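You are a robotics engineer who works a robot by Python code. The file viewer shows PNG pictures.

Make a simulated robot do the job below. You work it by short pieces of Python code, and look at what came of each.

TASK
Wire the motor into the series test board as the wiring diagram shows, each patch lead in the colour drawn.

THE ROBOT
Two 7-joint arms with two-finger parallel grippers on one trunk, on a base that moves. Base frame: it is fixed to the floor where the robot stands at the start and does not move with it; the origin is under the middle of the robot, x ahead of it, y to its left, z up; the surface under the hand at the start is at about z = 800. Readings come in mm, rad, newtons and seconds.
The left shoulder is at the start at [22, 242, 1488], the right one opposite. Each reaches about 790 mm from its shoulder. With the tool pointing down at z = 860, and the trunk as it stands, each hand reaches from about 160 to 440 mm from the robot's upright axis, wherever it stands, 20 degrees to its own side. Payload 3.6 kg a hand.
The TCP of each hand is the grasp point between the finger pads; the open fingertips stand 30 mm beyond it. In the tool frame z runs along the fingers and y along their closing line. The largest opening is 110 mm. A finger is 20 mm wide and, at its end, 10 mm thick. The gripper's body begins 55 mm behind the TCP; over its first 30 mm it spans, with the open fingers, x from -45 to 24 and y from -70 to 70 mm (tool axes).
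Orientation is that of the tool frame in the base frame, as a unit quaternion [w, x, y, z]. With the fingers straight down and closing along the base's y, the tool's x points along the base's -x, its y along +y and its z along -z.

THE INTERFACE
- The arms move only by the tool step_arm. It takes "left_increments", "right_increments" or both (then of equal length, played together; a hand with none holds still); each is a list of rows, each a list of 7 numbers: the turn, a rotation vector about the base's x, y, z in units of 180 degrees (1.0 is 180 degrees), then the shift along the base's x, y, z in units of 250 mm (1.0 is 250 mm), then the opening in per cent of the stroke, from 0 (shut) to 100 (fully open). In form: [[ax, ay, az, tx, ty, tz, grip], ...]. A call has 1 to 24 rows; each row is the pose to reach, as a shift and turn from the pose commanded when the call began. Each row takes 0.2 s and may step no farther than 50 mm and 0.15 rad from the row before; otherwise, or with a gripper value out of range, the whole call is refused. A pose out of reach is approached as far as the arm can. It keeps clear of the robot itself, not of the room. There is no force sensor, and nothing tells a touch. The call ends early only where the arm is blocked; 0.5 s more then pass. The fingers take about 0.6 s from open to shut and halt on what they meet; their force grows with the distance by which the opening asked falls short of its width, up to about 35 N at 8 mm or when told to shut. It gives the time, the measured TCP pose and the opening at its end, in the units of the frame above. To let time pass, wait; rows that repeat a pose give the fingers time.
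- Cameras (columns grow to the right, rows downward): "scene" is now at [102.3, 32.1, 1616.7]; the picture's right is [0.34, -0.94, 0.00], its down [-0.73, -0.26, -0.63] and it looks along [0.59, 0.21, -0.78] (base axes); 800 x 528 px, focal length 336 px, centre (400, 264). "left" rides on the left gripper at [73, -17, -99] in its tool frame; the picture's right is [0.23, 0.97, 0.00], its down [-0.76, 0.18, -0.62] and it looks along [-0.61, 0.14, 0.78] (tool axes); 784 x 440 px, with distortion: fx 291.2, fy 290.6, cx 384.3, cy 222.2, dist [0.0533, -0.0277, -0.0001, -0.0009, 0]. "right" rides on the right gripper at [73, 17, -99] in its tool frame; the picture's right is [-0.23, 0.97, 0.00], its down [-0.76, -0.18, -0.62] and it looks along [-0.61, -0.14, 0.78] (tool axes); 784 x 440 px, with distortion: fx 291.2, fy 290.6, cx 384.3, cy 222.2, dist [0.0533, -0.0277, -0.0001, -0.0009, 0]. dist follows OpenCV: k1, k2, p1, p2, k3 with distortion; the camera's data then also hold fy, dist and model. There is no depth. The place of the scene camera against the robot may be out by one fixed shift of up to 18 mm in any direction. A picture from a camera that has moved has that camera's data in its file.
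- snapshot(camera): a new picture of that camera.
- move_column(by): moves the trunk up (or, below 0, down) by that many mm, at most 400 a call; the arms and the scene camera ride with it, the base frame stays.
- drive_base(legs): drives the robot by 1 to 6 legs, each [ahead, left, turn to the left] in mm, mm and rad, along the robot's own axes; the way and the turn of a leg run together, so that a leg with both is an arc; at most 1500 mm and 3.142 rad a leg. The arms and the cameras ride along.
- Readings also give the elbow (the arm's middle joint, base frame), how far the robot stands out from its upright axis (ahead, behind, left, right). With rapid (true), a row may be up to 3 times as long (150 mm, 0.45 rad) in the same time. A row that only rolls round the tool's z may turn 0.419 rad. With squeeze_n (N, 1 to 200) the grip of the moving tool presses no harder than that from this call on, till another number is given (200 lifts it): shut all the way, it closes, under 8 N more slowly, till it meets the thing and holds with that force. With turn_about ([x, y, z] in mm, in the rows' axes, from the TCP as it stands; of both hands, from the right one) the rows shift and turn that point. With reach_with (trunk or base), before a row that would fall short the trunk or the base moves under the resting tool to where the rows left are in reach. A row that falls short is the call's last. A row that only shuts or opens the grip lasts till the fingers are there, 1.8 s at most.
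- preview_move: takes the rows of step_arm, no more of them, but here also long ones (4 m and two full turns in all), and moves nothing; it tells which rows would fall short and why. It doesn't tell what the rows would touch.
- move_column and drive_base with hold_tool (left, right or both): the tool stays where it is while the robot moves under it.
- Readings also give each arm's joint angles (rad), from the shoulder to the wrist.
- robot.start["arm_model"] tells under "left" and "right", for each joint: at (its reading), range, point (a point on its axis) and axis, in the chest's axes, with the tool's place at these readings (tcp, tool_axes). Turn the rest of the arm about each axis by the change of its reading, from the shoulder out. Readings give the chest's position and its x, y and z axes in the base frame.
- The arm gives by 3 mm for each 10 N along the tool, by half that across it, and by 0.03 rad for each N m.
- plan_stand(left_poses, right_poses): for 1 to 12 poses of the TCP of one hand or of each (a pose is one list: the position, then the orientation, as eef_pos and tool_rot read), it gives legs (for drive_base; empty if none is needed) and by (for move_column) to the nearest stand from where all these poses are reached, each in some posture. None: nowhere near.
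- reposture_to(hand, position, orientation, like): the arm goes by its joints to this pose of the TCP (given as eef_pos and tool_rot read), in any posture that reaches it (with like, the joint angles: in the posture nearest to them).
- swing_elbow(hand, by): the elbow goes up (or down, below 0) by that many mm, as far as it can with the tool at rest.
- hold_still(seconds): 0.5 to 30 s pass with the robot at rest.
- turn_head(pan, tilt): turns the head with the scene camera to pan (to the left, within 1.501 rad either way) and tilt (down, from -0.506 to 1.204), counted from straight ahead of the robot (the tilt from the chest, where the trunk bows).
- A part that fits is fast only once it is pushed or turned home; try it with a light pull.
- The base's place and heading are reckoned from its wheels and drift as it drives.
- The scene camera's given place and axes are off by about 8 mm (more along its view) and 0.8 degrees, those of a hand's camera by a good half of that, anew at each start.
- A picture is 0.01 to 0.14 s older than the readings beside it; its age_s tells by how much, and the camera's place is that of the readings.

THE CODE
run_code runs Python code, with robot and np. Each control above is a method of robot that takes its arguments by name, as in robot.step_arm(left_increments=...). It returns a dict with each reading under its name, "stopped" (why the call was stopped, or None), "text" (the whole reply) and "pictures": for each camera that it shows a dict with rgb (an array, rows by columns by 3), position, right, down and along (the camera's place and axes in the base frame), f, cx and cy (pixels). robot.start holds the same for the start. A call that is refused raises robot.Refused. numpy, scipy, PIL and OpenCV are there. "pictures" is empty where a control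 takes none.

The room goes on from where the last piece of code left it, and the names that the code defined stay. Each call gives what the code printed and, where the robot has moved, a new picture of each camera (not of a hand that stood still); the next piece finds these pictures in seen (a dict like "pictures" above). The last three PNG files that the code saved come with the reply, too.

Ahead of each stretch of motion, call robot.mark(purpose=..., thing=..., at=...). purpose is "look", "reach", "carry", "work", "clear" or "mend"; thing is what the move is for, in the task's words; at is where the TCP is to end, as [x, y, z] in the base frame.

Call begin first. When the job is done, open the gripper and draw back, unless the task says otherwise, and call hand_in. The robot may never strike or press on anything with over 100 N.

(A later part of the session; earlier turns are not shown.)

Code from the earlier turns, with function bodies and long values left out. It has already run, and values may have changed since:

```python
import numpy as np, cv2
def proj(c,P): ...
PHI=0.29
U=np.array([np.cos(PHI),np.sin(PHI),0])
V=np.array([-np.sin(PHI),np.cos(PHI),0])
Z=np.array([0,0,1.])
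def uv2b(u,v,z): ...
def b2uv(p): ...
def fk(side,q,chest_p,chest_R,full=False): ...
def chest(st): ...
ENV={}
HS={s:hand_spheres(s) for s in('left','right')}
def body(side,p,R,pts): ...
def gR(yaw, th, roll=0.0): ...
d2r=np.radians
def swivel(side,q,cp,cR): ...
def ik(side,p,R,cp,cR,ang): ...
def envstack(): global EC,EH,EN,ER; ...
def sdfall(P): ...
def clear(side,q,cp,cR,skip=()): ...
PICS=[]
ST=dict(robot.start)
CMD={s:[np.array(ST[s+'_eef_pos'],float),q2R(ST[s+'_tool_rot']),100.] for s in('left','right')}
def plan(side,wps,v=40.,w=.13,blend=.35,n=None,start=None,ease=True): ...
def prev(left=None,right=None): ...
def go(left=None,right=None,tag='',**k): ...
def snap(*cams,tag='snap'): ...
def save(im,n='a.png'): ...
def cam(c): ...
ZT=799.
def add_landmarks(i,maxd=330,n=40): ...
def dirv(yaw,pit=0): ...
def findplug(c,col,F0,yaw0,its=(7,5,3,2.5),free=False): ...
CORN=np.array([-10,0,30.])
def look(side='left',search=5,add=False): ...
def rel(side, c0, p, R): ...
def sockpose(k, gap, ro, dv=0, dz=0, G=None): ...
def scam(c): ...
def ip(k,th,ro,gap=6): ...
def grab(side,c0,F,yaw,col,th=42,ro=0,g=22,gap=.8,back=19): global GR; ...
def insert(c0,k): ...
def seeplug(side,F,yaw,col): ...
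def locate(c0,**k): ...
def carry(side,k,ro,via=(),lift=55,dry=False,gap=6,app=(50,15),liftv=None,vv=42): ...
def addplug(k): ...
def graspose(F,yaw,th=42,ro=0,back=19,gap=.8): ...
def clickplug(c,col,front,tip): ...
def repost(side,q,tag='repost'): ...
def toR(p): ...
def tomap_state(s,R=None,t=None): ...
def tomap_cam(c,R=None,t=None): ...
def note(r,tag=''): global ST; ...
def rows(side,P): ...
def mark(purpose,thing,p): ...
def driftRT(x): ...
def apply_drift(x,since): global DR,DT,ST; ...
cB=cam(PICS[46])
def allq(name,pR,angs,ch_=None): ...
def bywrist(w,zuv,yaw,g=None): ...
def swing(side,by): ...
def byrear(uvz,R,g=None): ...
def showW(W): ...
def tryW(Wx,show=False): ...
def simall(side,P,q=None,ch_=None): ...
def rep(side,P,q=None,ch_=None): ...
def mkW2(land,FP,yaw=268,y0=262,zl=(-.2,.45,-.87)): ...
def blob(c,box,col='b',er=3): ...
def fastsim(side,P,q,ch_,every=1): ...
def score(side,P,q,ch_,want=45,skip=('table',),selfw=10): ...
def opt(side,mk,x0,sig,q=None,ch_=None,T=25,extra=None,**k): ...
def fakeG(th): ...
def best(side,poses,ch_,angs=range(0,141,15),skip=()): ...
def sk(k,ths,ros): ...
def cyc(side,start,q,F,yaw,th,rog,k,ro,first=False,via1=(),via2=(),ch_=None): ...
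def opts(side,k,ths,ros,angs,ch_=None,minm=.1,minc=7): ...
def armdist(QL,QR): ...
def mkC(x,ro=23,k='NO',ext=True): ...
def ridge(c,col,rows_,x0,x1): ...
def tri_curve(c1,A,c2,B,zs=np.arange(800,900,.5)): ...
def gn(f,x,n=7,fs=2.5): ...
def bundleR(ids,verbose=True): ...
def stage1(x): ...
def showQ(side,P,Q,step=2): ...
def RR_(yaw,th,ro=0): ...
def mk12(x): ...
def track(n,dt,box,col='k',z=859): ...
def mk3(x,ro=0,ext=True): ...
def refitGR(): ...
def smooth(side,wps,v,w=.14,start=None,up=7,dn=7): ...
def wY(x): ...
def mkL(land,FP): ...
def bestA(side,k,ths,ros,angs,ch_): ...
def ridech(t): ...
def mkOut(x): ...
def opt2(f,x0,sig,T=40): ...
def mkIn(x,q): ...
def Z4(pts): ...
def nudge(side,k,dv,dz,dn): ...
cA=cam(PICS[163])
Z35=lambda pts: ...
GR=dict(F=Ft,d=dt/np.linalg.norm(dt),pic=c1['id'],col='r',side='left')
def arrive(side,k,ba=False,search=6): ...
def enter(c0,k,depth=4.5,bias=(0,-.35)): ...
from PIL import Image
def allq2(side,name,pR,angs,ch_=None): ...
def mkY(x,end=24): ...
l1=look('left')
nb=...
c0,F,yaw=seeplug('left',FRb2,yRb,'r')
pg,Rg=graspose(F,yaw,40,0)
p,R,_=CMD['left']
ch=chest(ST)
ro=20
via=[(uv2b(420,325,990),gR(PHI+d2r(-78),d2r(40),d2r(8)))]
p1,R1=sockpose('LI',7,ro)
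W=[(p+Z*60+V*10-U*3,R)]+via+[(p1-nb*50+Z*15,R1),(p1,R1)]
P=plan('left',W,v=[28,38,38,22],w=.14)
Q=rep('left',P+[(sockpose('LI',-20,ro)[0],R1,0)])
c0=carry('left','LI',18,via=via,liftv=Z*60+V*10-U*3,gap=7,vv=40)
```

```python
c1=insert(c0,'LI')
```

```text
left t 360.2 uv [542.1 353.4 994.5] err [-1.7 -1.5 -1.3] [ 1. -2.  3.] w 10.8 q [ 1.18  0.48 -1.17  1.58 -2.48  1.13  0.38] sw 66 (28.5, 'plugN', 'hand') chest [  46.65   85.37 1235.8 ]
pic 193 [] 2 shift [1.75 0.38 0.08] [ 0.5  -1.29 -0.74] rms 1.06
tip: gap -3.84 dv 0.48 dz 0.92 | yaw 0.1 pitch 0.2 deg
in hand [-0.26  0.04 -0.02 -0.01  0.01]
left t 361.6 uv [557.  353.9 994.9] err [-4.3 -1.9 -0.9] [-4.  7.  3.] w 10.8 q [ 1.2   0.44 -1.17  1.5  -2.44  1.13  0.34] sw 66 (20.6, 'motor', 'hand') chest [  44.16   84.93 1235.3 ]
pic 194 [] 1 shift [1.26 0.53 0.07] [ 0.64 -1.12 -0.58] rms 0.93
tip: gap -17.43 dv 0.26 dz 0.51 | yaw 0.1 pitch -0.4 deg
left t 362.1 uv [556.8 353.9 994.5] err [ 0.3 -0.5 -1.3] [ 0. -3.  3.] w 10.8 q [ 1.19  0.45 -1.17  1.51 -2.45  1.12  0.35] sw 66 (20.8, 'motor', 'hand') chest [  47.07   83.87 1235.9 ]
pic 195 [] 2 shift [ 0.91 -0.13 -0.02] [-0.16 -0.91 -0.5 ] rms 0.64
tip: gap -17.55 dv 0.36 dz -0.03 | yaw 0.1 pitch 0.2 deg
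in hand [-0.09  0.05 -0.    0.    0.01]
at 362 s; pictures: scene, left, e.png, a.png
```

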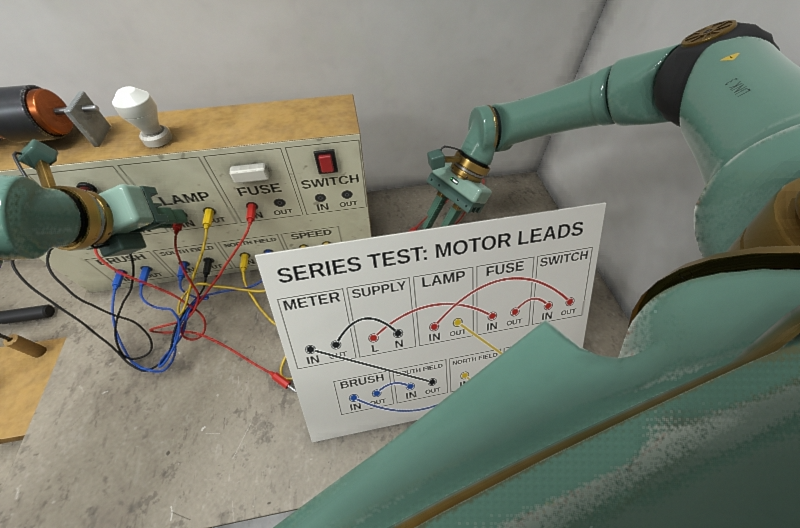

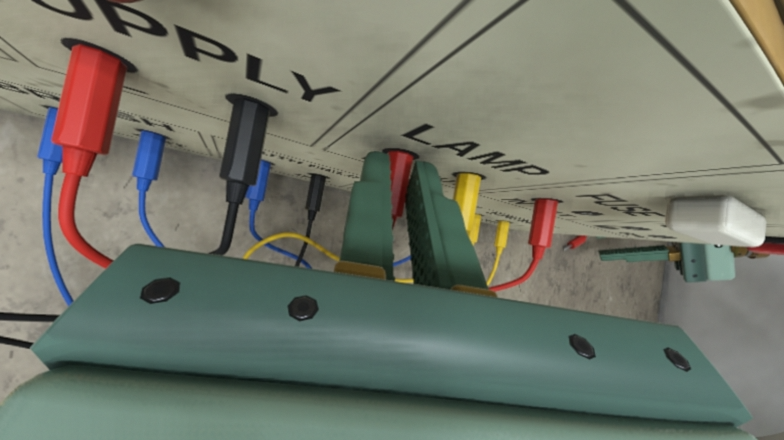

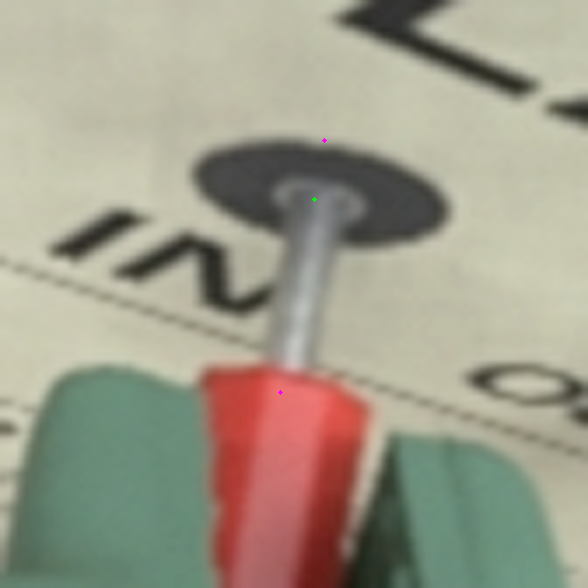

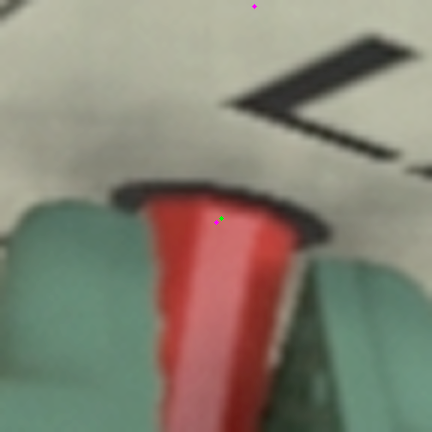

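```python
addplug('LI');ch=chest(ST)
s0=snap('scene');c=scam(s0)
FRa,yRa,_=clickplug(c,'r',(286,385),(295,390))
Image.fromarray(s0['rgb'][200:420,90:310]).resize((220*6,220*6),Image.BICUBIC).save('a.png')
for th in(30,33,36):
    allq2('left','Ra %d'%th,graspose(FRa-V*5,yRa,th),range(80,101,20))
opts('left','WO',[30,33,36,39],[5,10,15,20,25],range(50,121,10),minc=4)
```

```text
plug [344.79 219.96 805.85] yaw -131.3 (31, 32, 0.5)
Ra 30
    80 [ 1.17  0.27 -1.61  1.35 -1.97  1.62 -2.21] m0.67 (-2.2, 'card', 'hand') self 162
    100 [ 1.38  0.23 -1.94  1.35 -1.58  1.34 -2.16] m0.63 (-2.2, 'card', 'hand') self 173
Ra 33
    80 [ 1.16  0.26 -1.6   1.3  -1.93  1.65 -2.28] m0.66 (5.8, 'card', 'hand') self 162
    100 [ 1.37  0.22 -1.93  1.3  -1.53  1.38 -2.24] m0.62 (5.9, 'card', 'hand') self 173
Ra 36
    80 [ 1.16  0.25 -1.59  1.24 -1.89  1.68 -2.34] m0.65 (14.0, 'card', 'hand') self 162
    100 [ 1.35  0.21 -1.93  1.24 -1.49  1.42 -2.32] m0.61 (14.1, 'card', 'hand') self 173
  WO 30 5 80(m0.12 c7 switch) 90(m0.12 c7 switch) 100(m0.10 c7 switch)
  WO 30 10 70(m0.10 c8 switch) 80(m0.17 c8 switch) 90(m0.17 c8 switch) 100(m0.15 c8 switch) 110(m0.13 c8 switch)
  WO 30 15 70(m0.17 c8 switch) 80(m0.22 c8 switch) 90(m0.21 c8 switch) 100(m0.20 c8 switch) 110(m0.17 c8 switch) 120(m0.13 c8 switch)
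  WO 30 20 60(m0.10 c6 switch) 70(m0.23 c6 switch) 80(m0.26 c6 switch) 90(m0.26 c6 switch) 100(m0.24 c6 switch) 110(m0.21 c6 switch) 120(m0.17 c6 switch)
  WO 33 5 80(m0.12 c9 switch) 90(m0.14 c9 switch) 100(m0.12 c9 switch)
  WO 33 10 80(m0.18 c10 card) 90(m0.19 c10 card) 100(m0.17 c10 card) 110(m0.14 c10 card) 120(m0.10 c10 card)
  WO 33 15 80(m0.23 c10 switch) 90(m0.23 c10 switch) 100(m0.21 c9 switch) 110(m0.18 c9 switch) 120(m0.14 c9 switch)
  WO 33 20 70(m0.16 c8 switch) 80(m0.27 c8 switch) 90(m0.27 c8 switch) 100(m0.25 c8 switch) 110(m0.22 c8 switch) 120(m0.18 c8 switch)
  WO 33 25 60(m0.10 c4 board) 70(m0.21 c4 board) 80(m0.32 c4 board) 90(m0.31 c4 board) 100(m0.29 c4 board) 110(m0.26 c4 board) 120(m0.21 c4 board)
  WO 36 5 90(m0.16 c5 card) 100(m0.14 c5 card) 110(m0.11 c5 card)
  WO 36 10 90(m0.20 c5 card) 100(m0.18 c5 card) 110(m0.15 c5 card) 120(m0.11 c5 card)
  WO 36 15 80(m0.14 c5 card) 90(m0.25 c5 card) 100(m0.23 c5 card) 110(m0.19 c5 card) 120(m0.15 c5 card)
  WO 36 20 80(m0.18 c4 card) 90(m0.28 c4 card) 100(m0.27 c4 card) 110(m0.23 c4 card) 120(m0.19 c4 card)
at 362 s; pictures: a.png
```

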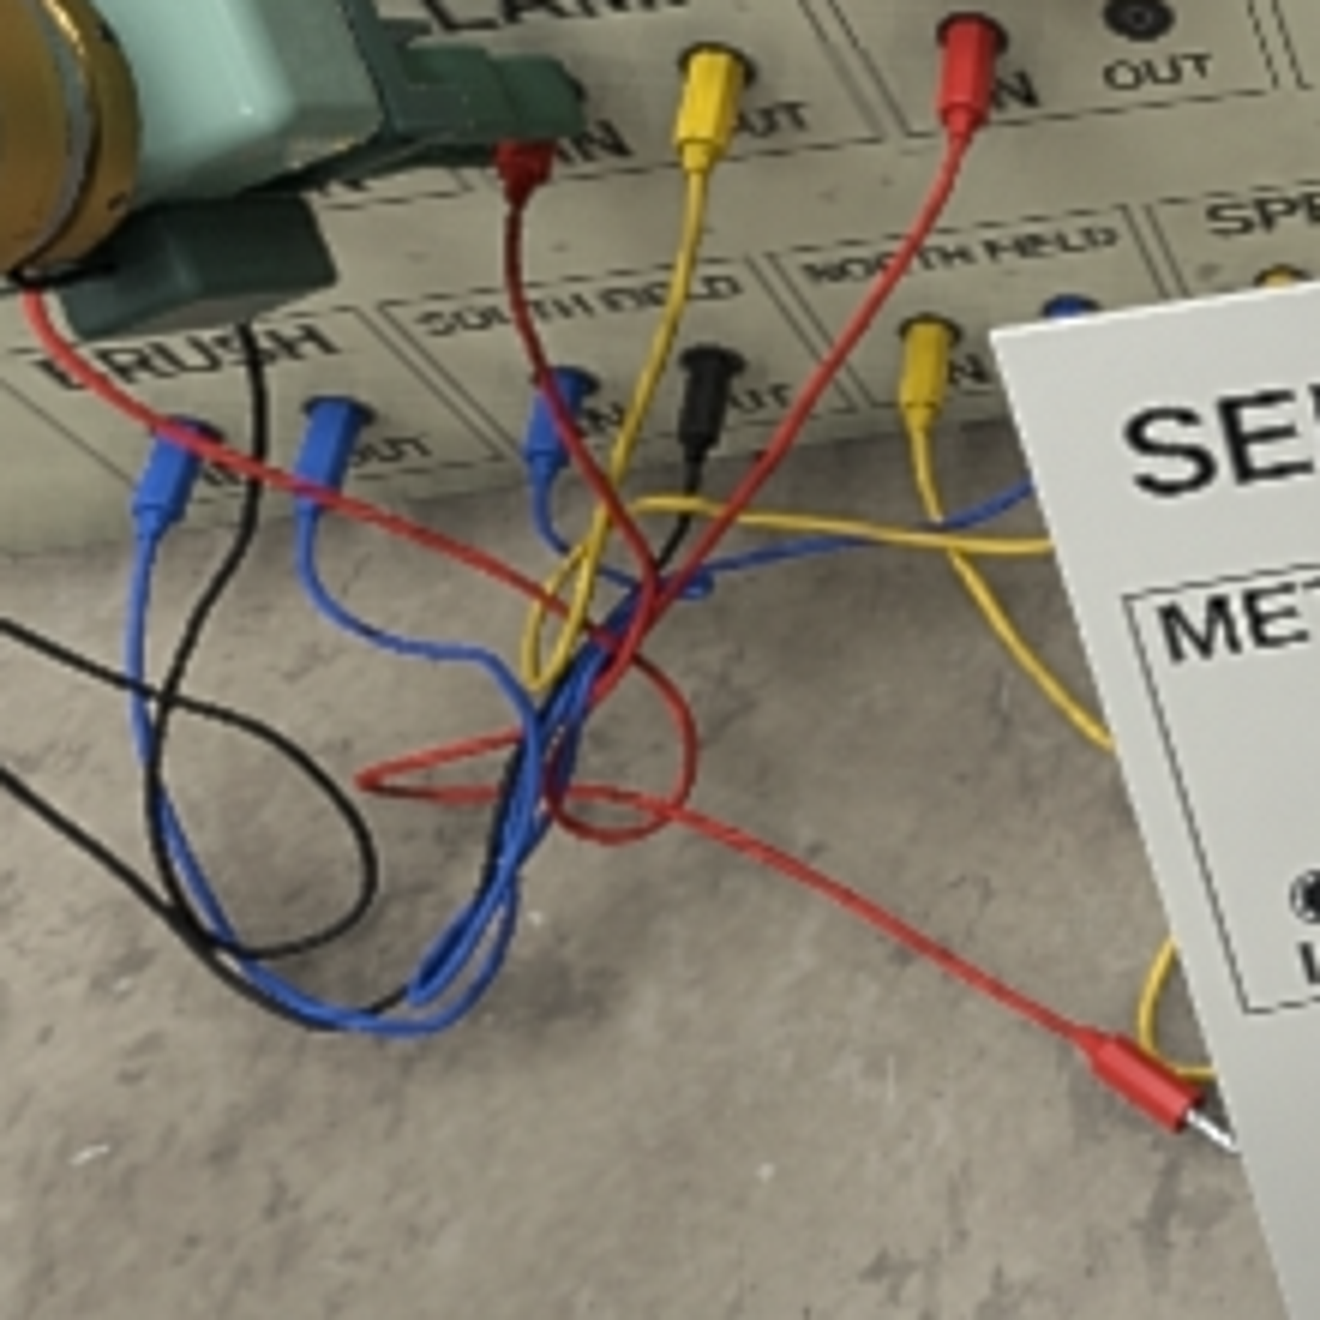

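```python
print(ENV['card'],ENV['cardbase'],ENV['switch'],ENV['fuse'])
print([ (k,b2uv(ENV[k][0]).round(),ENV[k][2]) for k in('card','cardbase','switch','fuse','strut1','strut1b','strut2','strut2b','board')])
FRa2=FRa-V*5
def detail(side,q,ch_=None,n=4):
    ch_=ch_ or chest(ST);p,R,pts,ax=fk(side,q,*ch_,True);P,r,nm=body(side,p,R,pts);D=sdfall(P)-r;D[EN.index('table')]=1e3;o=[]
    for b in np.argsort(D.min(1))[:n]:
        i=D[b].argmin();o.append('%s %.0f %s%s'%(EN[b],D[b,i],nm[i],(R.T@(P[i]-p)).round() if nm[i] in('hand','wrist') else b2uv(P[i]).round()))
    return '; '.join(o)
for th in(33,35):
  for dy in(-10,0,10,20):
    for ro in(0,-4):
        q=[q for q in ik('left',*graspose(FRa2,yRa+d2r(dy),th,ro),*ch,90) if q[5]>0][0];print(th,dy,ro,detail('left',q,n=2))
for th in(33,35):
  for gap in(-20,7,25):
    for a in(80,95):
      q=[q for q in ik('left',*ip('WO',th,15,gap),*ch,a) if q[5]>0][0];print(th,gap,a,q,detail('left',q,n=3))
```

```text
(array([331.06,  69.33, 934.89]), array([[ 0.31,  0.47, -0.82],
       [-0.95,  0.16, -0.27],
       [ 0.  ,  0.87,  0.5 ]]), array([215.  , 154.51,   3.  ])) (array([349.48,  75.59, 800.  ]), array([[ 0.96, -0.29,  0.  ],
       [ 0.29,  0.96,  0.  ],
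       [ 0.  ,  0.  ,  1.  ]]), array([101.5, 215.5,   5. ])) (array([ 528.63,  267.33, 1039.  ]), array([[ 0.96, -0.29,  0.  ],
       [ 0.29,  0.96,  0.  ],
       [ 0.  ,  0.  ,  1.  ]]), array([ 7., 17., 21.])) (array([ 490.47,  370.73, 1054.  ]), array([[ 0.96, -0.29,  0.  ],
       [ 0.29,  0.96,  0.  ],
       [ 0.  ,  0.  ,  1.  ]]), array([14., 27., 14.]))
[('card', array([337., -28., 935.]), array([215.  , 154.51,   3.  ])), ('cardbase', array([356., -28., 800.]), array([101.5, 215.5,   5. ])), ('switch', array([ 583.,  105., 1039.]), array([ 7., 17., 21.])), ('fuse', array([ 576.,  215., 1054.]), array([14., 27., 14.])), ('strut1', array([377., 104., 840.]), array([47.5,  6.5, 40. ])), ('strut1b', array([365., 104., 920.]), array([35. ,  6.5, 40. ])), ('strut2', array([ 382., -159.,  840.]), array([51.5,  6.5, 40. ])), ('strut2b', array([ 369., -158.,  920.]), array([39. ,  6.5, 40. ])), ('board', array([646., 324., 941.]), array([ 56., 280., 141.]))]
33 -10 0 card 2 hand[  82.  -19. -110.]; cardbase 39 hand[  0. -16. -12.]
33 -10 -4 card 7 hand[  82.  -19. -110.]; cardbase 41 hand[  0. -16. -12.]
33 0 0 card 6 hand[  82.  -19. -110.]; cardbase 43 hand[  0. -16. -12.]
33 0 -4 card 10 hand[  82.  -19. -110.]; cardbase 45 hand[  0. -16. -12.]
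33 10 0 card 10 hand[  82.  -19. -110.]; cardbase 47 hand[  0. -16. -12.]
33 10 -4 card 13 hand[  82.  -19. -110.]; cardbase 49 hand[  0. -16. -12.]
33 20 0 card 13 hand[  82.  -19. -110.]; cardbase 52 hand[  0. -16. -12.]
33 20 -4 card 15 hand[  82.  -19. -110.]; cardbase 53 hand[  0. -16. -12.]
35 -10 0 card 7 hand[  82.  -19. -110.]; plugLO 36 wrist[   0.   -0. -190.]
35 -10 -4 card 12 hand[  82.  -19. -110.]; cardbase 41 hand[  0. -16. -12.]
35 0 0 card 11 hand[  82.  -19. -110.]; cardbase 44 hand[  0. -16. -12.]
35 0 -4 card 15 hand[  82.  -19. -110.]; cardbase 46 hand[  0. -16. -12.]
35 10 0 card 15 hand[  82.  -19. -110.]; cardbase 48 hand[  0. -16. -12.]
35 10 -4 card 18 hand[  82.  -19. -110.]; cardbase 50 hand[  0. -16. -12.]
35 20 0 card 19 hand[  82.  -19. -110.]; cardbase 52 hand[  0. -16. -12.]
35 20 -4 card 21 hand[  82.  -19. -110.]; cardbase 54 hand[  0. -16. -12.]
33 -20 80 [ 1.44 -0.16 -1.56  1.27 -2.55  1.23  0.84] switch 10 hand[  0.  16. -12.]; board 16 hand[  82.  -19. -110.]; card 30 fore[ 417.  184. 1152.]
33 -20 95 [ 1.59 -0.18 -1.75  1.27 -2.35  1.06  1.  ] switch 10 hand[  0.  16. -12.]; board 16 hand[  82.  -19. -110.]; fuse 33 hand[ 17. -46. -63.]
33 7 80 [ 1.43 -0.11 -1.57  1.42 -2.62  1.29  0.92] card 23 wrist[   0.    0. -190.]; board 32 hand[  82.  -19. -110.]; switch 33 hand[  0.  16. -12.]
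33 7 95 [ 1.6  -0.12 -1.76  1.42 -2.43  1.12  1.09] card 23 wrist[   0.    0. -190.]; board 32 hand[  82.  -19. -110.]; switch 33 hand[  0.  16. -12.]
33 25 80 [ 1.43 -0.08 -1.58  1.51 -2.66  1.33  0.96] card 12 hand[  -0.    0. -120.]; board 47 hand[  82.  -19. -110.]; switch 50 hand[  0.  16. -12.]
33 25 95 [ 1.6  -0.1  -1.76  1.51 -2.48  1.15  1.15] card 12 hand[  -0.    0. -120.]; board 47 hand[  82.  -19. -110.]; switch 50 hand[  0.  16. -12.]
35 -20 80 [ 1.43 -0.15 -1.57  1.3  -2.6   1.22  0.89] switch 11 hand[  0.  16. -12.]; board 18 hand[  82.  -19. -110.]; card 26 fore[ 434.  155. 1146.]
35 -20 95 [ 1.58 -0.17 -1.76  1.3  -2.41  1.06  1.06] switch 11 hand[  0.  16. -12.]; board 18 hand[  82.  -19. -110.]; card 29 wrist[   0.    0. -190.]
35 7 80 [ 1.42 -0.1  -1.58  1.45 -2.67  1.29  0.96] card 17 wrist[   0.    0. -190.]; switch 35 hand[  0.  16. -12.]; board 37 hand[  82.  -19. -110.]
35 7 95 [ 1.59 -0.12 -1.77  1.45 -2.5   1.12  1.15] card 17 wrist[   0.    0. -190.]; switch 35 hand[  0.  16. -12.]; board 37 hand[  82.  -19. -110.]
35 25 80 [ 1.42 -0.07 -1.59  1.54 -2.72  1.33  1.  ] card 7 hand[  -0.    0. -120.]; board 52 hand[  82.  -19. -110.]; switch 52 hand[  0.  16. -12.]
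35 25 95 [ 1.59 -0.09 -1.77  1.54 -2.55  1.16  1.2 ] card 7 hand[  -0.    0. -120.]; board 52 hand[  82.  -19. -110.]; switch 52 hand[  0.  16. -12.]
at 362 s; pictures: none, as the robot has not moved
```

```python
import cv2
def drawbox(c,k,im,col=(255,0,255),sc=1):
    C,Rb,h=ENV[k];S=np.array([[a,b,d] for a in(-1,1) for b in(-1,1) for d in(-1,1)])
    for i in range(8):
        for j in range(i+1,8):
            if np.abs(S[i]-S[j]).sum()==2:
                X=C+(np.linspace(S[i],S[j],80)*h)@Rb.T
                ok=(X-c['position'])@c['along']>.45*np.linalg.norm(X-c['position'],axis=1)
                for x in X[ok]:
                    u=np.ravel(proj(c,x))*sc+(sc-1)/2;cv2.circle(im,(int(round(u[0])),int(round(u[1]))),1,col,-1)
def withboxes(c,ks,sc=2):
    im=cv2.resize(c['rgb'],None,fx=sc,fy=sc,interpolation=cv2.INTER_CUBIC)
    for k in ks:drawbox(c,k,im,sc=sc)
    return im
save(withboxes(cam(l1),['card','cardbase']),'a.png')
save(withboxes(scam(s0),['card','switch','fuse']),'b.png')
save(withboxes(cam(PICS[184]),['switch','fuse']),'c.png');print(HS['left'].round())
```

```text
[[ -17.  -46.  -63.    9.]
 [ -17.  -46.  -85.    9.]
 [ -17.  -46. -105.    9.]
 [ -17.  -23.  -63.    9.]
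 [ -17.  -23.  -85.    9.]
 [ -17.  -23. -105.    9.]
 [ -17.    0.  -63.    9.]
 [ -17.    0.  -85.    9.]
 [ -17.    0. -105.    9.]
 [ -17.   23.  -63.    9.]
 [ -17.   23.  -85.    9.]
 [ -17.   23. -105.    9.]
 [ -17.   46.  -63.    9.]
 [ -17.   46.  -85.    9.]
 [ -17.   46. -105.    9.]
 [  17.  -46.  -63.    9.]
 [  17.  -46.  -85.    9.]
 [  17.  -46. -105.    9.]
 [  17.  -23.  -63.    9.]
 [  17.  -23.  -85.    9.]
 [  17.  -23. -105.    9.]
 [  17.    0.  -63.    9.]
 [  17.    0.  -85.    9.]
 [  17.    0. -105.    9.]
 [  17.   23.  -63.    9.]
 [  17.   23.  -85.    9.]
 [  17.   23. -105.    9.]
 [  17.   46.  -63.    9.]
 [  17.   46.  -85.    9.]
 [  17.   46. -105.    9.]
 [ -37.  -18.  -63.    9.]
 [ -37.  -18.  -80.    9.]
 [ -37.  -18. -100.    9.]
 [ -37.    0.  -63.    9.]
 [ -37.    0.  -80.    9.]
 [ -37.    0. -100.    9.]
 [ -37.   18.  -63.    9.]
 [ -37.   18.  -80.    9.]
 [ -37.   18. -100.    9.]
 [   0.    0. -120.   38.]
 [   0.    0. -135.   38.]
 [   0.    0. -150.   38.]
 [  82.  -19. -110.   27.]
 [  55.  -10. -120.   14.]
 [   0.  -16.  -48.   12.]
 [   0.  -16.  -30.   12.]
 [   0.  -16.  -12.   12.]
 [   0.   16.  -48.   12.]
 [   0.   16.  -30.   12.]
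 [   0.   16.  -12.   12.]]
at 362 s; pictures: a.png, b.png, c.png
```

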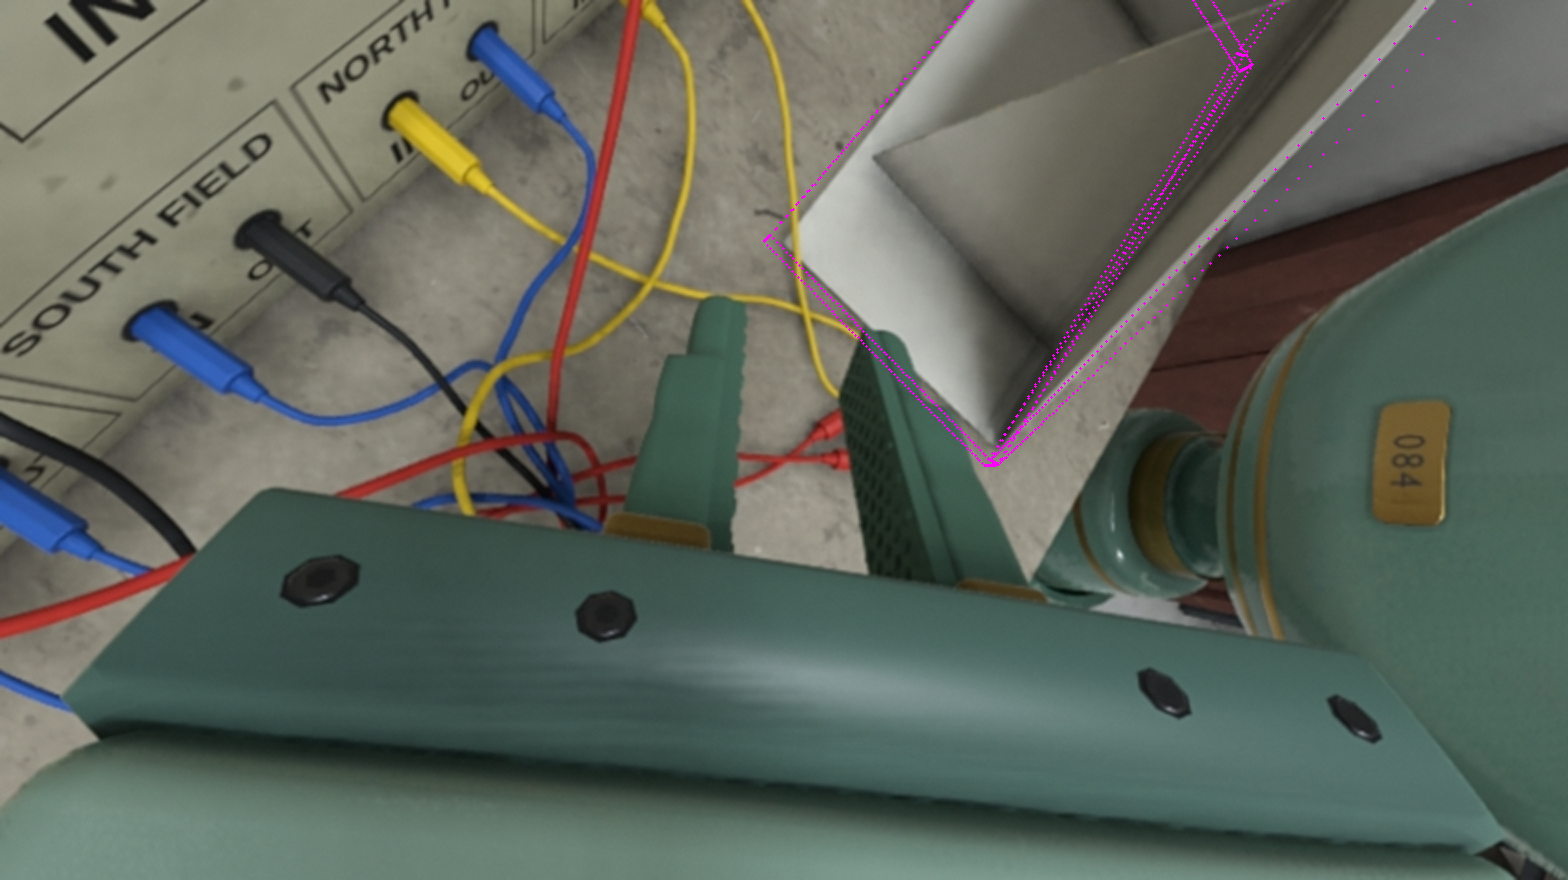

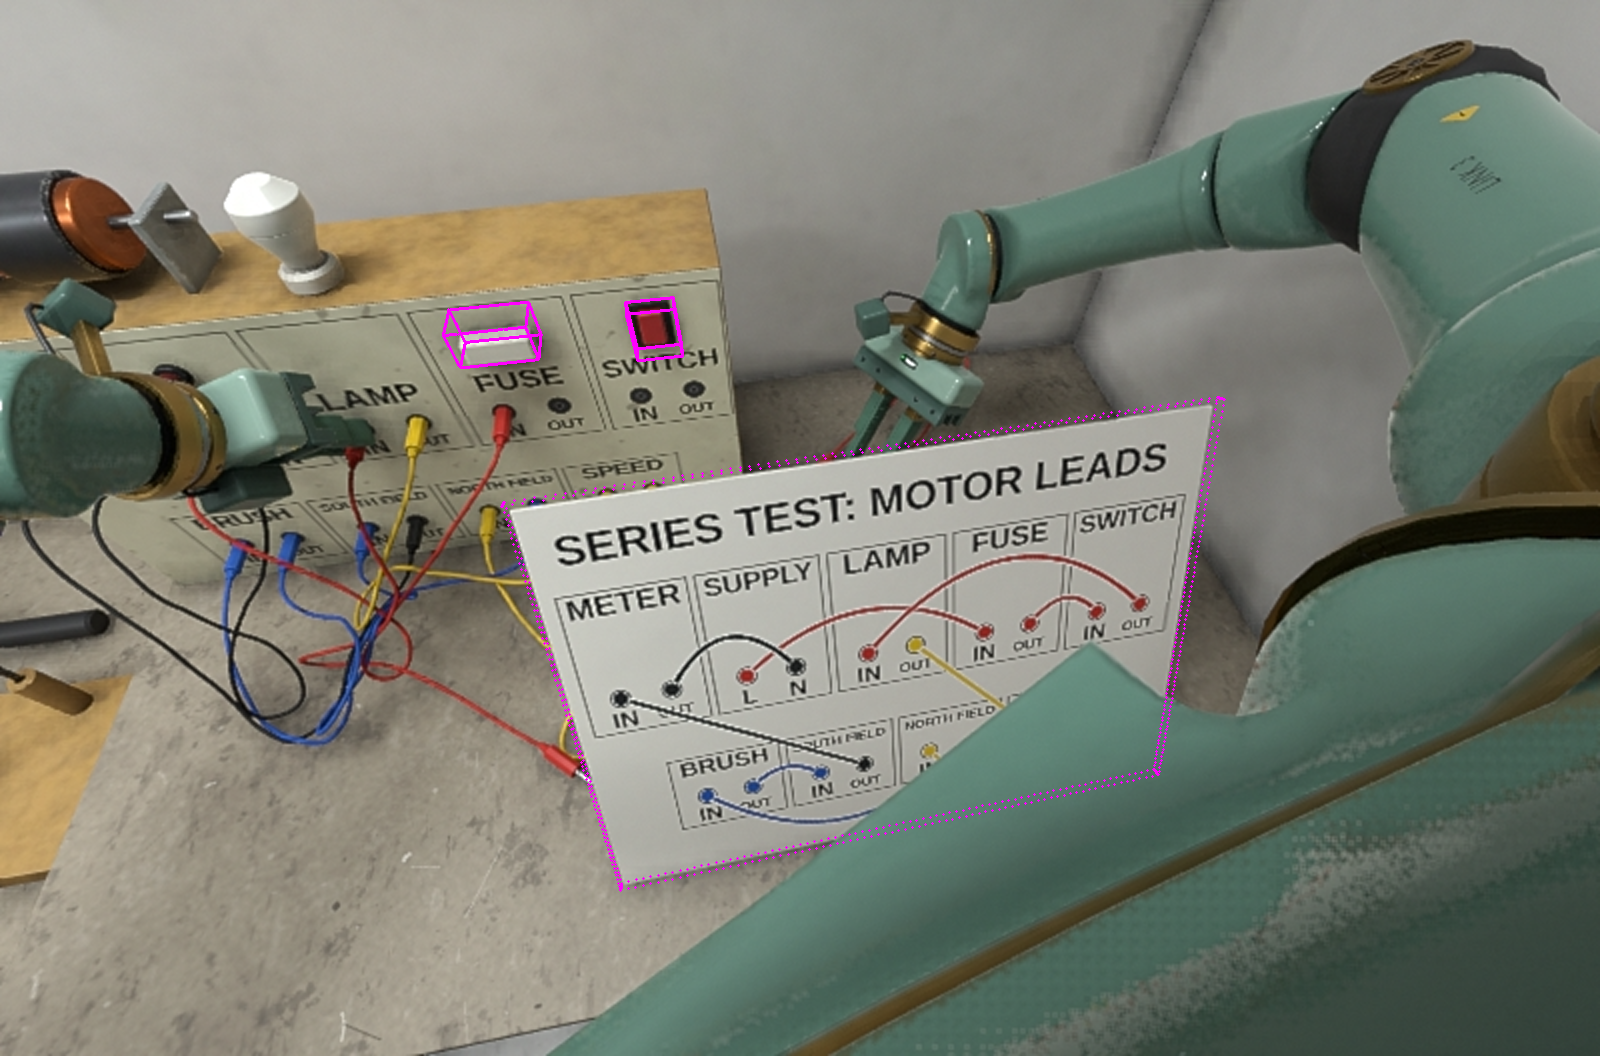

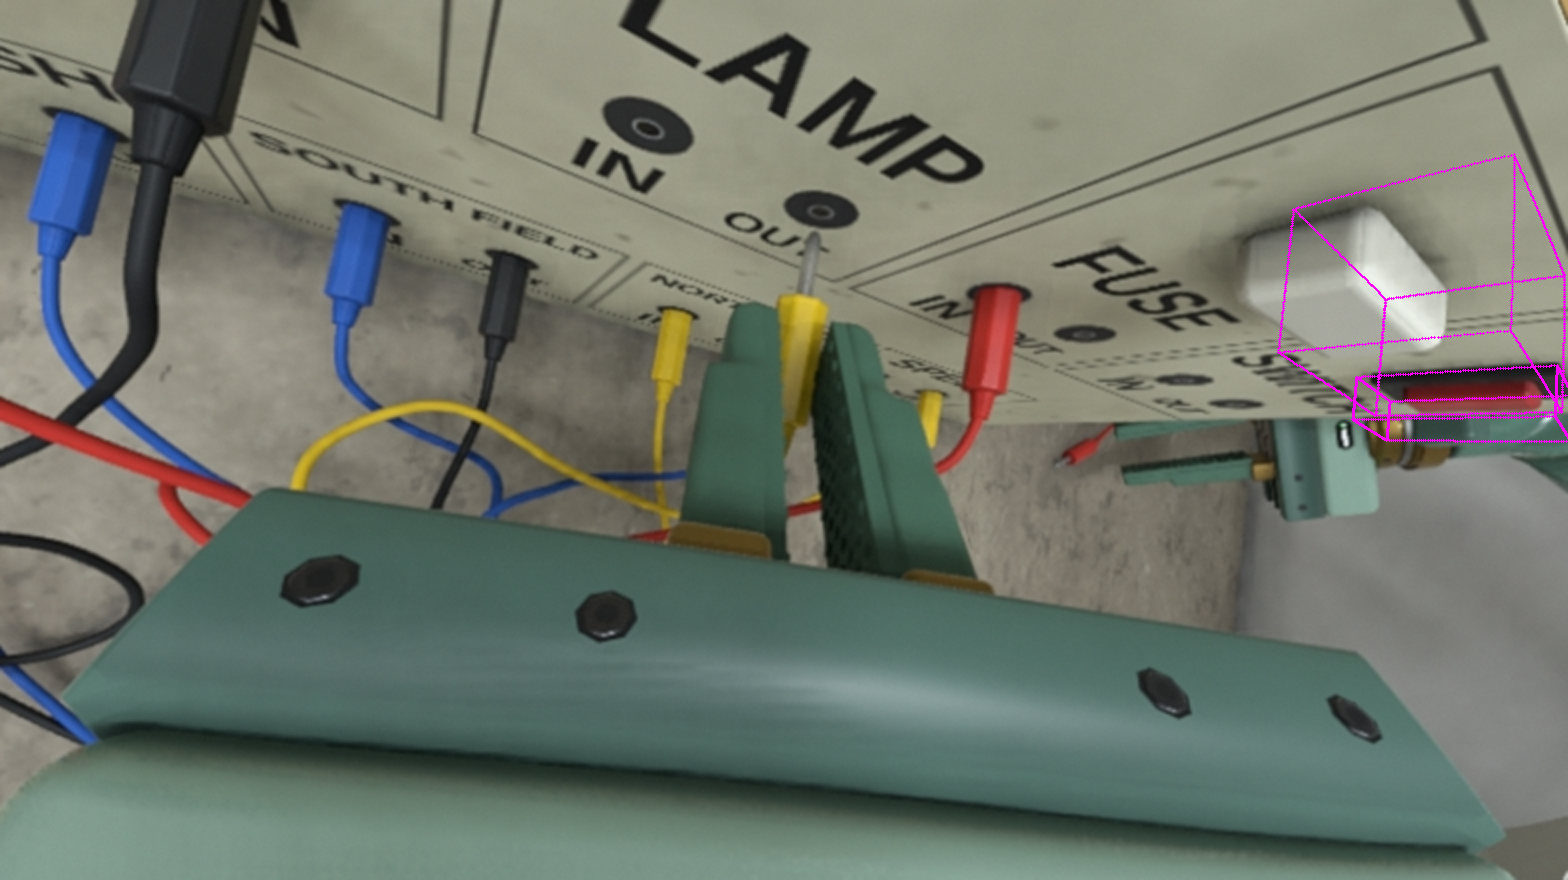

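```python
C_,R_,h_=ENV['fuse'];ENV['fuse']=(C_-Z*8,R_,np.array([12.,27,16]));envstack()
p,R,_=CMD['left']
yh=yRa+d2r(9);pg,Rg=graspose(FRa2,yh,33,-2)
def mkR(x,end=22):
    W=[(p-R[:,2]*42,R,22),(uv2b(*x[:3]),gR(PHI+d2r(x[3]),d2r(x[4]),d2r(x[5])),22),(pg+Z*80+V*28+U*5,gR(yh+d2r(8),d2r(35)),20),(pg+Z*end+V*2,Rg,20)]
    return plan('left',W,v=[25,42,42,22],w=.14,start=[p,R,22])
P=mkR([430,335,1005,-62,38,8]);Q=rep('left',P);print([clear('left',q,*ch,skip=['table']) for q in Q[-10:]]);prev(left=P)
```

```text
21 rows; env (10.7, 'card', 'hand') 20 self 176 20 margin 0.42 err 0.0 q [ 1.21  0.37 -1.62  1.47 -1.82  1.49 -2.05] sw 83
[(99.1, 'plugN', 'hand'), (97.5, 'plugLI', 'hand'), (90.8, 'card', 'hand'), (73.4, 'card', 'hand'), (58.7, 'card', 'hand'), (45.8, 'card', 'hand'), (34.6, 'card', 'hand'), (24.6, 'card', 'hand'), (15.0, 'card', 'hand'), (10.7, 'card', 'hand')]
preview: every row is in reach
at 362 s; pictures: scene
```

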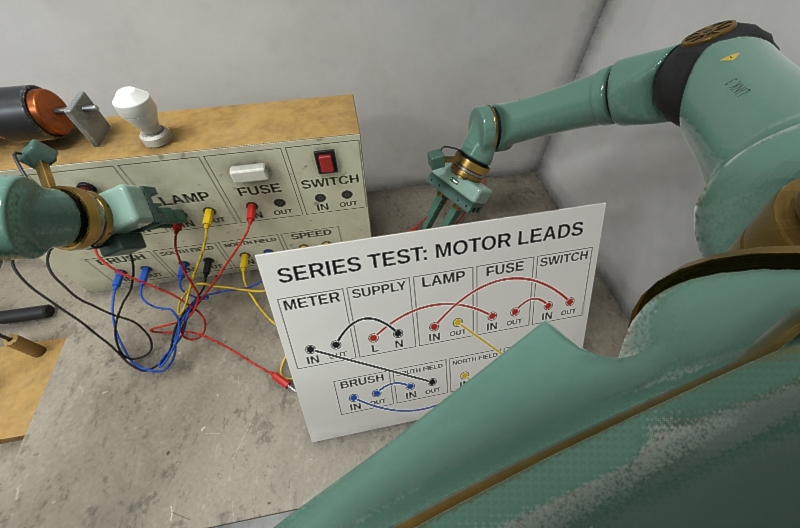

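```python
def mkR(x,end=22):
    W=[(p-R[:,2]*42,R,22),(uv2b(*x[:3]),gR(PHI+d2r(x[3]),d2r(x[4]),d2r(x[5])),22),(pg+Z*80+V*30+U*8,gR(yh+d2r(8),d2r(35)),20),(pg+Z*end-dirv(yh)*8+V*1,Rg,20)]
    return plan('left',W,v=[25,42,42,22],w=.14,start=[p,R,22])
P=mkR([430,335,1005,-62,38,8]);Q=rep('left',P)
mark('clear','red patch lead',p-R[:,2]*42);go(left=[(p,R,22)],tag='open')
mark('reach','red patch lead',pg);go(left=P,tag='pre')
c0,F,yaw=seeplug('left',FRa2,yRa,'r')
```

```text
21 rows; env (16.6, 'card', 'hand') 20 self 177 20 margin 0.42 err 0.0 q [ 1.22  0.37 -1.62  1.44 -1.82  1.5  -2.08] sw 83
left t 362.7 uv [555.9 353.7 992.8] err [-0.6 -1.  -3. ] [-0. -3.  5.] w 24.9 q [ 1.19  0.45 -1.17  1.52 -2.46  1.12  0.35] sw 66 (16.2, 'plugLI', 'hand') chest [  46.87   83.87 1235.9 ]
left t 367.4 uv [362.9 244.7 851.6] err [ 0.6 -1.2 -1.6] [-3.  5.  1.] w 21.9 q [ 1.22  0.36 -1.63  1.44 -1.81  1.49 -2.07] sw 84 (13.8, 'card', 'hand') chest [  46.77   83.87 1235.9 ]
pic 197 [] 20 shift [ 0.52  0.4  -0.52] [-0.87 -0.27 -0.73] rms 0.50
plug [344.86 214.24 805.85] yaw -131.0 (51, 75, 0.25)
free fit: dz -4.7 pitch -6.2
at 367 s; pictures: scene, left, a.png
```

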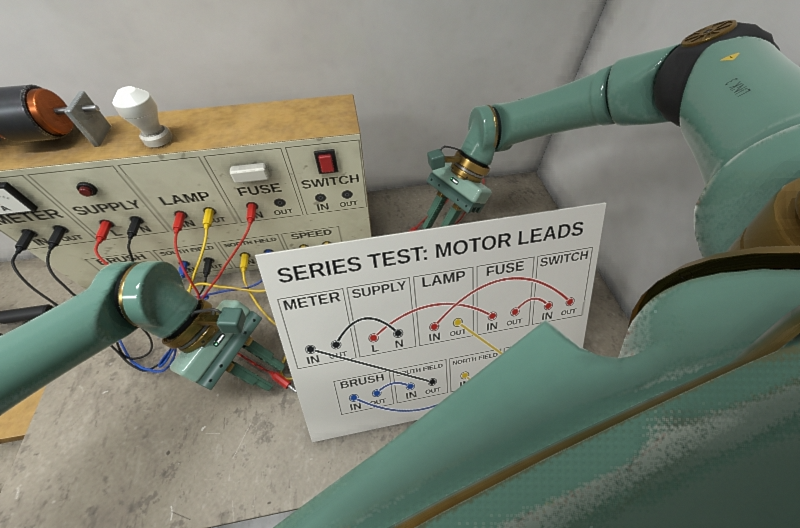

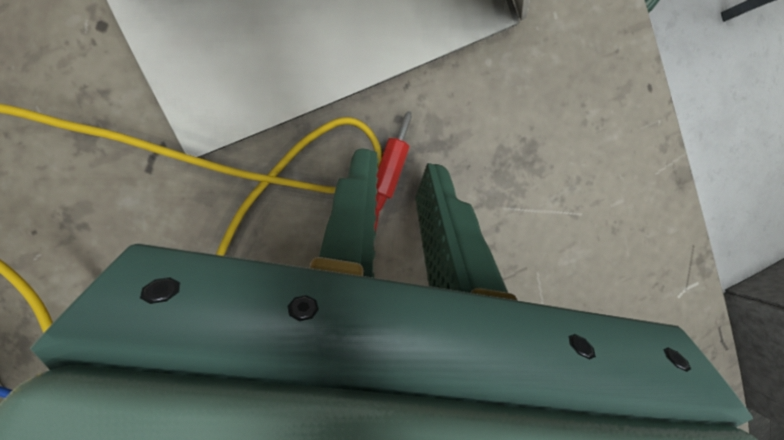

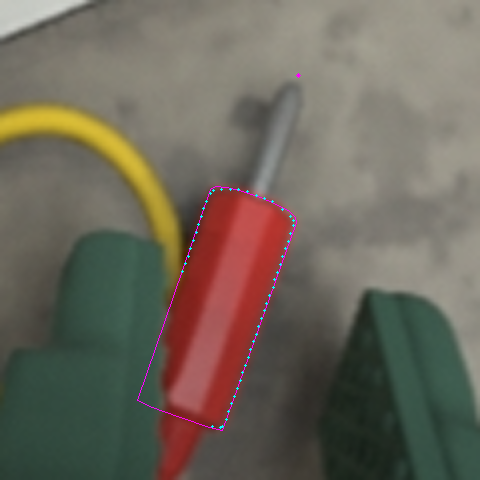

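```python
from scipy.ndimage import map_coordinates
def pinprofile(c,F,yaw):
    d=dirv(yaw);n=np.cross(Z,d);s=np.arange(-4,24,.25);g=c['rgb'].astype(float)
    def samp(l):
        uv=np.array([np.ravel(proj(c,F+d*x+n*l)) for x in s]);return np.stack([map_coordinates(g[...,k],[uv[:,1],uv[:,0]],order=1) for k in range(3)],1)
    return s,samp(0),(samp(4)+samp(-4))/2
import matplotlib
def strip(c,F,yaw,z=0):
    d=dirv(yaw);n=np.cross(Z,d);a=np.arange(26,-62,-.1);l=np.arange(22,-16,-.1)
    X=F+Z*z+a[:,None,None]*d+l[None,:,None]*n;uv=proj(c,X.reshape(-1,3)).reshape(len(a),len(l),2).astype(np.float32)
    im=cv2.remap(c['rgb'],uv[...,0],uv[...,1],cv2.INTER_CUBIC)
    for x in(18,0,-19,-29.9): im[int((26-x)*10),::4]=(0,255,255)
    im[::4,220]=(0,255,255);return im
cA=locate(PICS[182]);FA,yA,_=findplug(cA,'y',uv2b(275.94,366.61,805.85),PHI+d2r(-137.3),its=(3,2.5))
cB=locate(PICS[190]);FB,yB,_=findplug(cB,'r',uv2b(323.65,243.11,805.85),PHI+d2r(-148.1),its=(3,2.5))
cC=locate(c0)
s2=snap('scene');cS=scam(s2)
save(np.hstack([strip(cA,FA,yA),strip(cB,FB,yB),strip(cC,F,yaw),strip(locate(PICS[191]),F,yaw,-4)]),'a.png')
```

```text
Traceback (most recent call last):
  File "code240", line 7, in <module>
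    import matplotlib
ModuleNotFoundError: No module named 'matplotlib'
at 367 s; pictures: none, as the robot has not moved
```

```python
def strip(c,F,yaw,z=0):
    d=dirv(yaw);n=np.cross(Z,d);a=np.arange(26,-62,-.1);l=np.arange(22,-16,-.1)
    X=F+Z*z+a[:,None,None]*d+l[None,:,None]*n;uv=np.asarray(proj(c,X.reshape(-1,3))).reshape(len(a),len(l),2).astype(np.float32)
    im=cv2.remap(c['rgb'],uv[...,0],uv[...,1],cv2.INTER_CUBIC)
    for x in(18,0,-19,-29.9): im[int((26-x)*10),::4]=(0,255,255)
    im[::4,220]=(0,255,255);return im
cA=locate(PICS[182]);FA,yA,_=findplug(cA,'y',uv2b(275.94,366.61,805.85),PHI+d2r(-137.3),its=(3,2.5))
cB=locate(PICS[190]);FB,yB,_=findplug(cB,'r',uv2b(323.65,243.11,805.85),PHI+d2r(-148.1),its=(3,2.5))
cC=locate(c0)
save(np.hstack([strip(cA,FA,yA),strip(cB,FB,yB),strip(cC,F,yaw),strip(locate(PICS[191]),F,yaw,-4)]),'a.png')
```

```text
pic 182 [] 18 shift [-0.02 -0.04 -0.58] [-0.33  0.37 -0.42] rms 0.56
pic 190 [] 29 shift [-0.02  0.83 -0.92] [-1.36  0.36 -0.82] rms 0.59
pic 197 [] 20 shift [ 0.52  0.4  -0.52] [-0.87 -0.27 -0.73] rms 0.50
pic 191 [] 28 shift [ 0.06  0.06 -1.01] [-1.24  0.65 -0.71] rms 0.67
at 367 s; pictures: a.png
```

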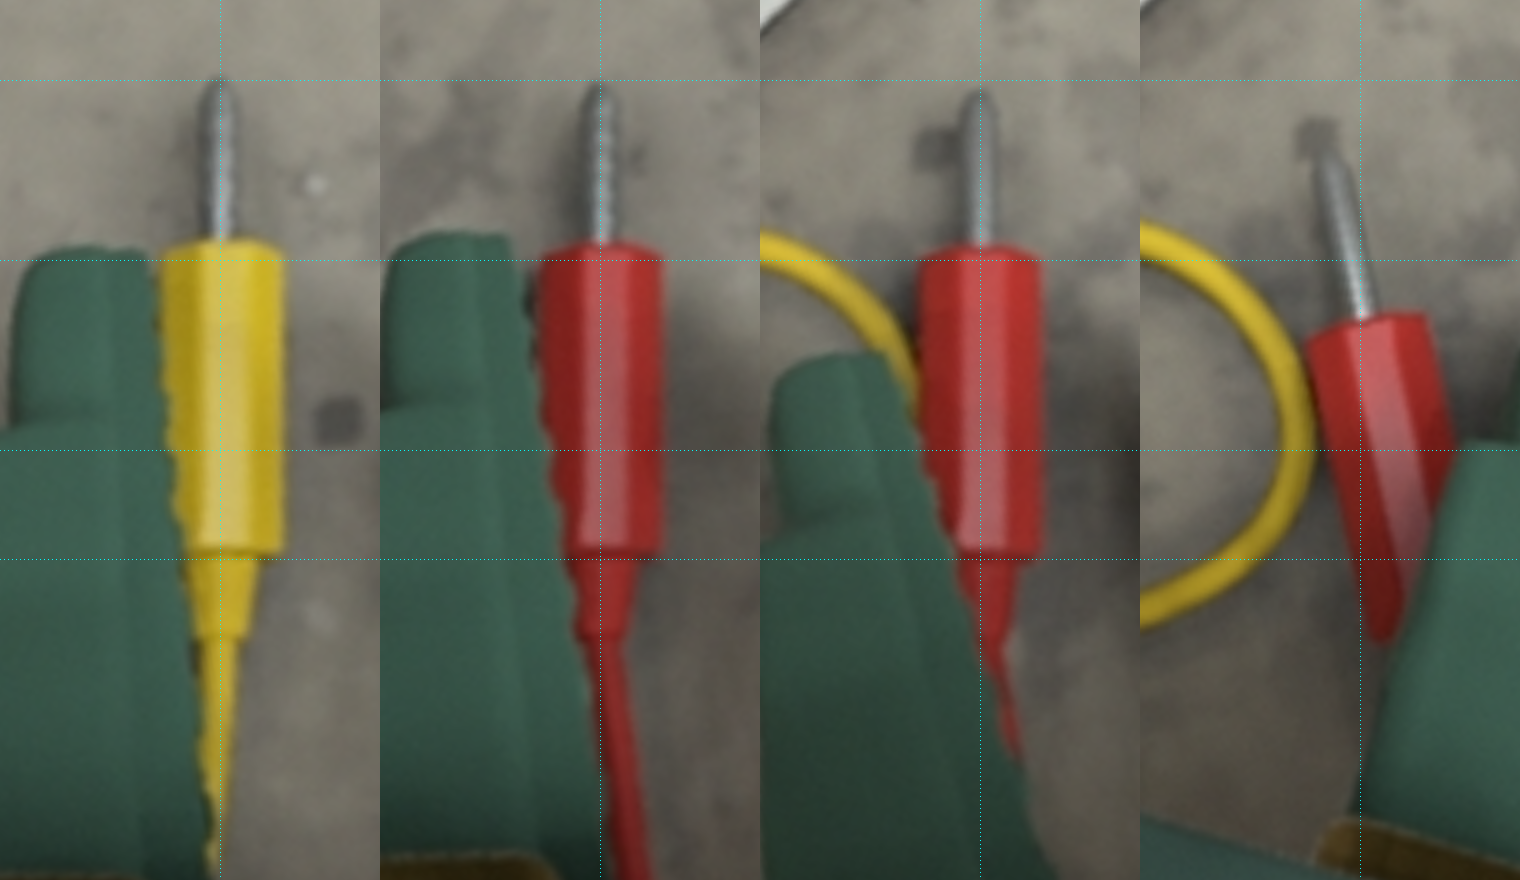

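```python
add_landmarks(c0['id'],maxd=260,n=30)
yh=yaw+d2r(8);M=F-dirv(yaw)*19;Fh=M+dirv(yh)*19
pg,Rg=graspose(Fh,yh,33,-1.5,gap=4.8);pc,Rc=rel('left',c0,pg,Rg)
nr=-np.cross(Z,dirv(yh));Fh2=Fh+nr*15-dirv(yh)*1
pg2,Rg2=graspose(Fh2,yh,33,0,gap=.4);pc2,Rc2=rel('left',c0,pg2,Rg2)
P=plan('left',[(pc,Rc,20)],v=11);rep('left',P+[(pc2,Rc2,0)])
mark('reach','red patch lead',pg)
go(left=P+[(pc,Rc,0)],tag='softgrab',squeeze_n=3)
cs=look('left');c=locate(cs);print('corner over table %.1f'%((c['tp']+c['tR']@CORN)[2]-ZT));save(strip(c,Fh,yh),'a.png')
```

```text
4 rows; env (8.1, 'card', 'hand') 2 self 171 2 margin 0.74 err 0.0 q [ 1.19  0.37 -1.66  1.43 -1.83  1.48 -2.07] sw 84
left t 369.4 uv [360.1 236.5 836.5] err [-0.1 -0.4 -1.1] [-7.  4.  3.] w 11.7 q [ 1.2   0.34 -1.64  1.41 -1.81  1.47 -2.08] sw 83 (7.9, 'card', 'hand') chest [  46.87   83.87 1235.9 ]
pic 198 [] 20 shift [ 0.62  0.36 -0.52] [-0.78 -0.54 -0.16] rms 0.36
corner over table 5.3
at 369 s; pictures: scene, left, a.png
```

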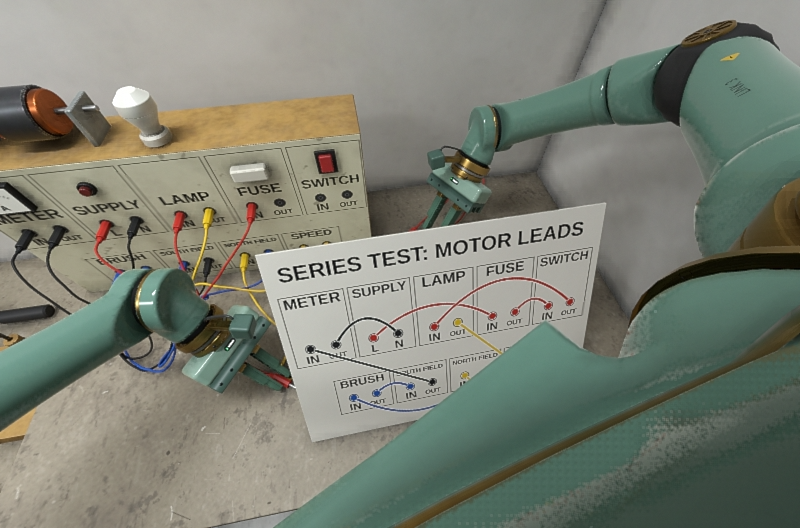

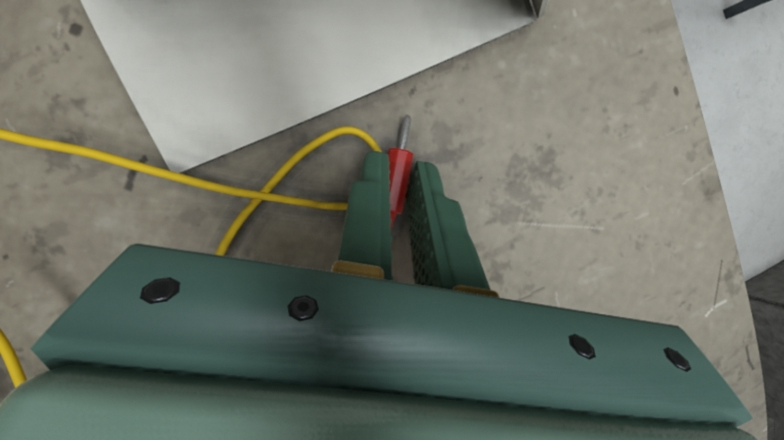

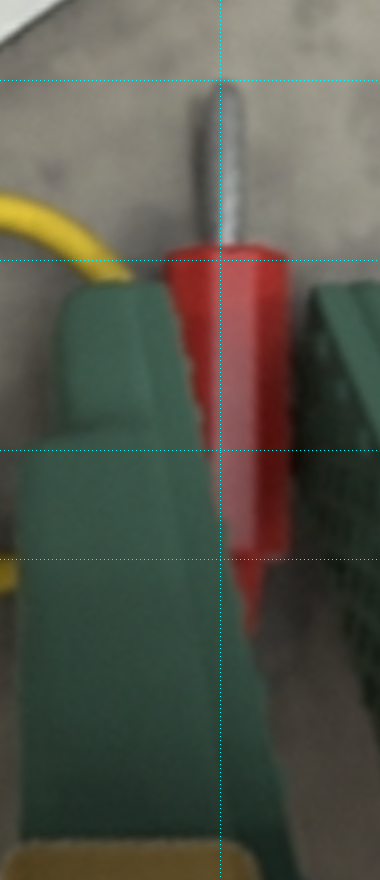

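```python
pc2,Rc2=rel('left',cs,*graspose(Fh2,yh,33,0,gap=-.3));p,R,_=CMD['left']
mark('reach','red patch lead',pg2)
side_=pc2.copy();side_[2]=p[2]
go(left=[(p+(side_-p)*.5,R,0),(side_,Rc2,0),(pc2,Rc2,0),(pc2,Rc2,0)],tag='seat',squeeze_n=2)
cs2=look('left');c2=locate(cs2);print('corner over table %.1f'%((c2['tp']+c2['tR']@CORN)[2]-ZT));save(np.hstack([strip(c,Fh,yh),strip(c2,Fh2,yh)]),'a.png')
```

```text
left t 370.5 uv [348.9 244.8 833.2] err [0.2 0.6 1.1] [-3. -1. -2.] w 12.0 q [ 1.2   0.36 -1.66  1.44 -1.83  1.48 -2.06] sw 84 (11.0, 'card', 'hand') chest [  46.67   83.67 1236.  ]
pic 199 [] 18 shift [ 0.16 -0.25 -1.03] [-1.99 -1.07 -0.26] rms 0.64
corner over table 1.4
at 370 s; pictures: scene, left, a.png
```

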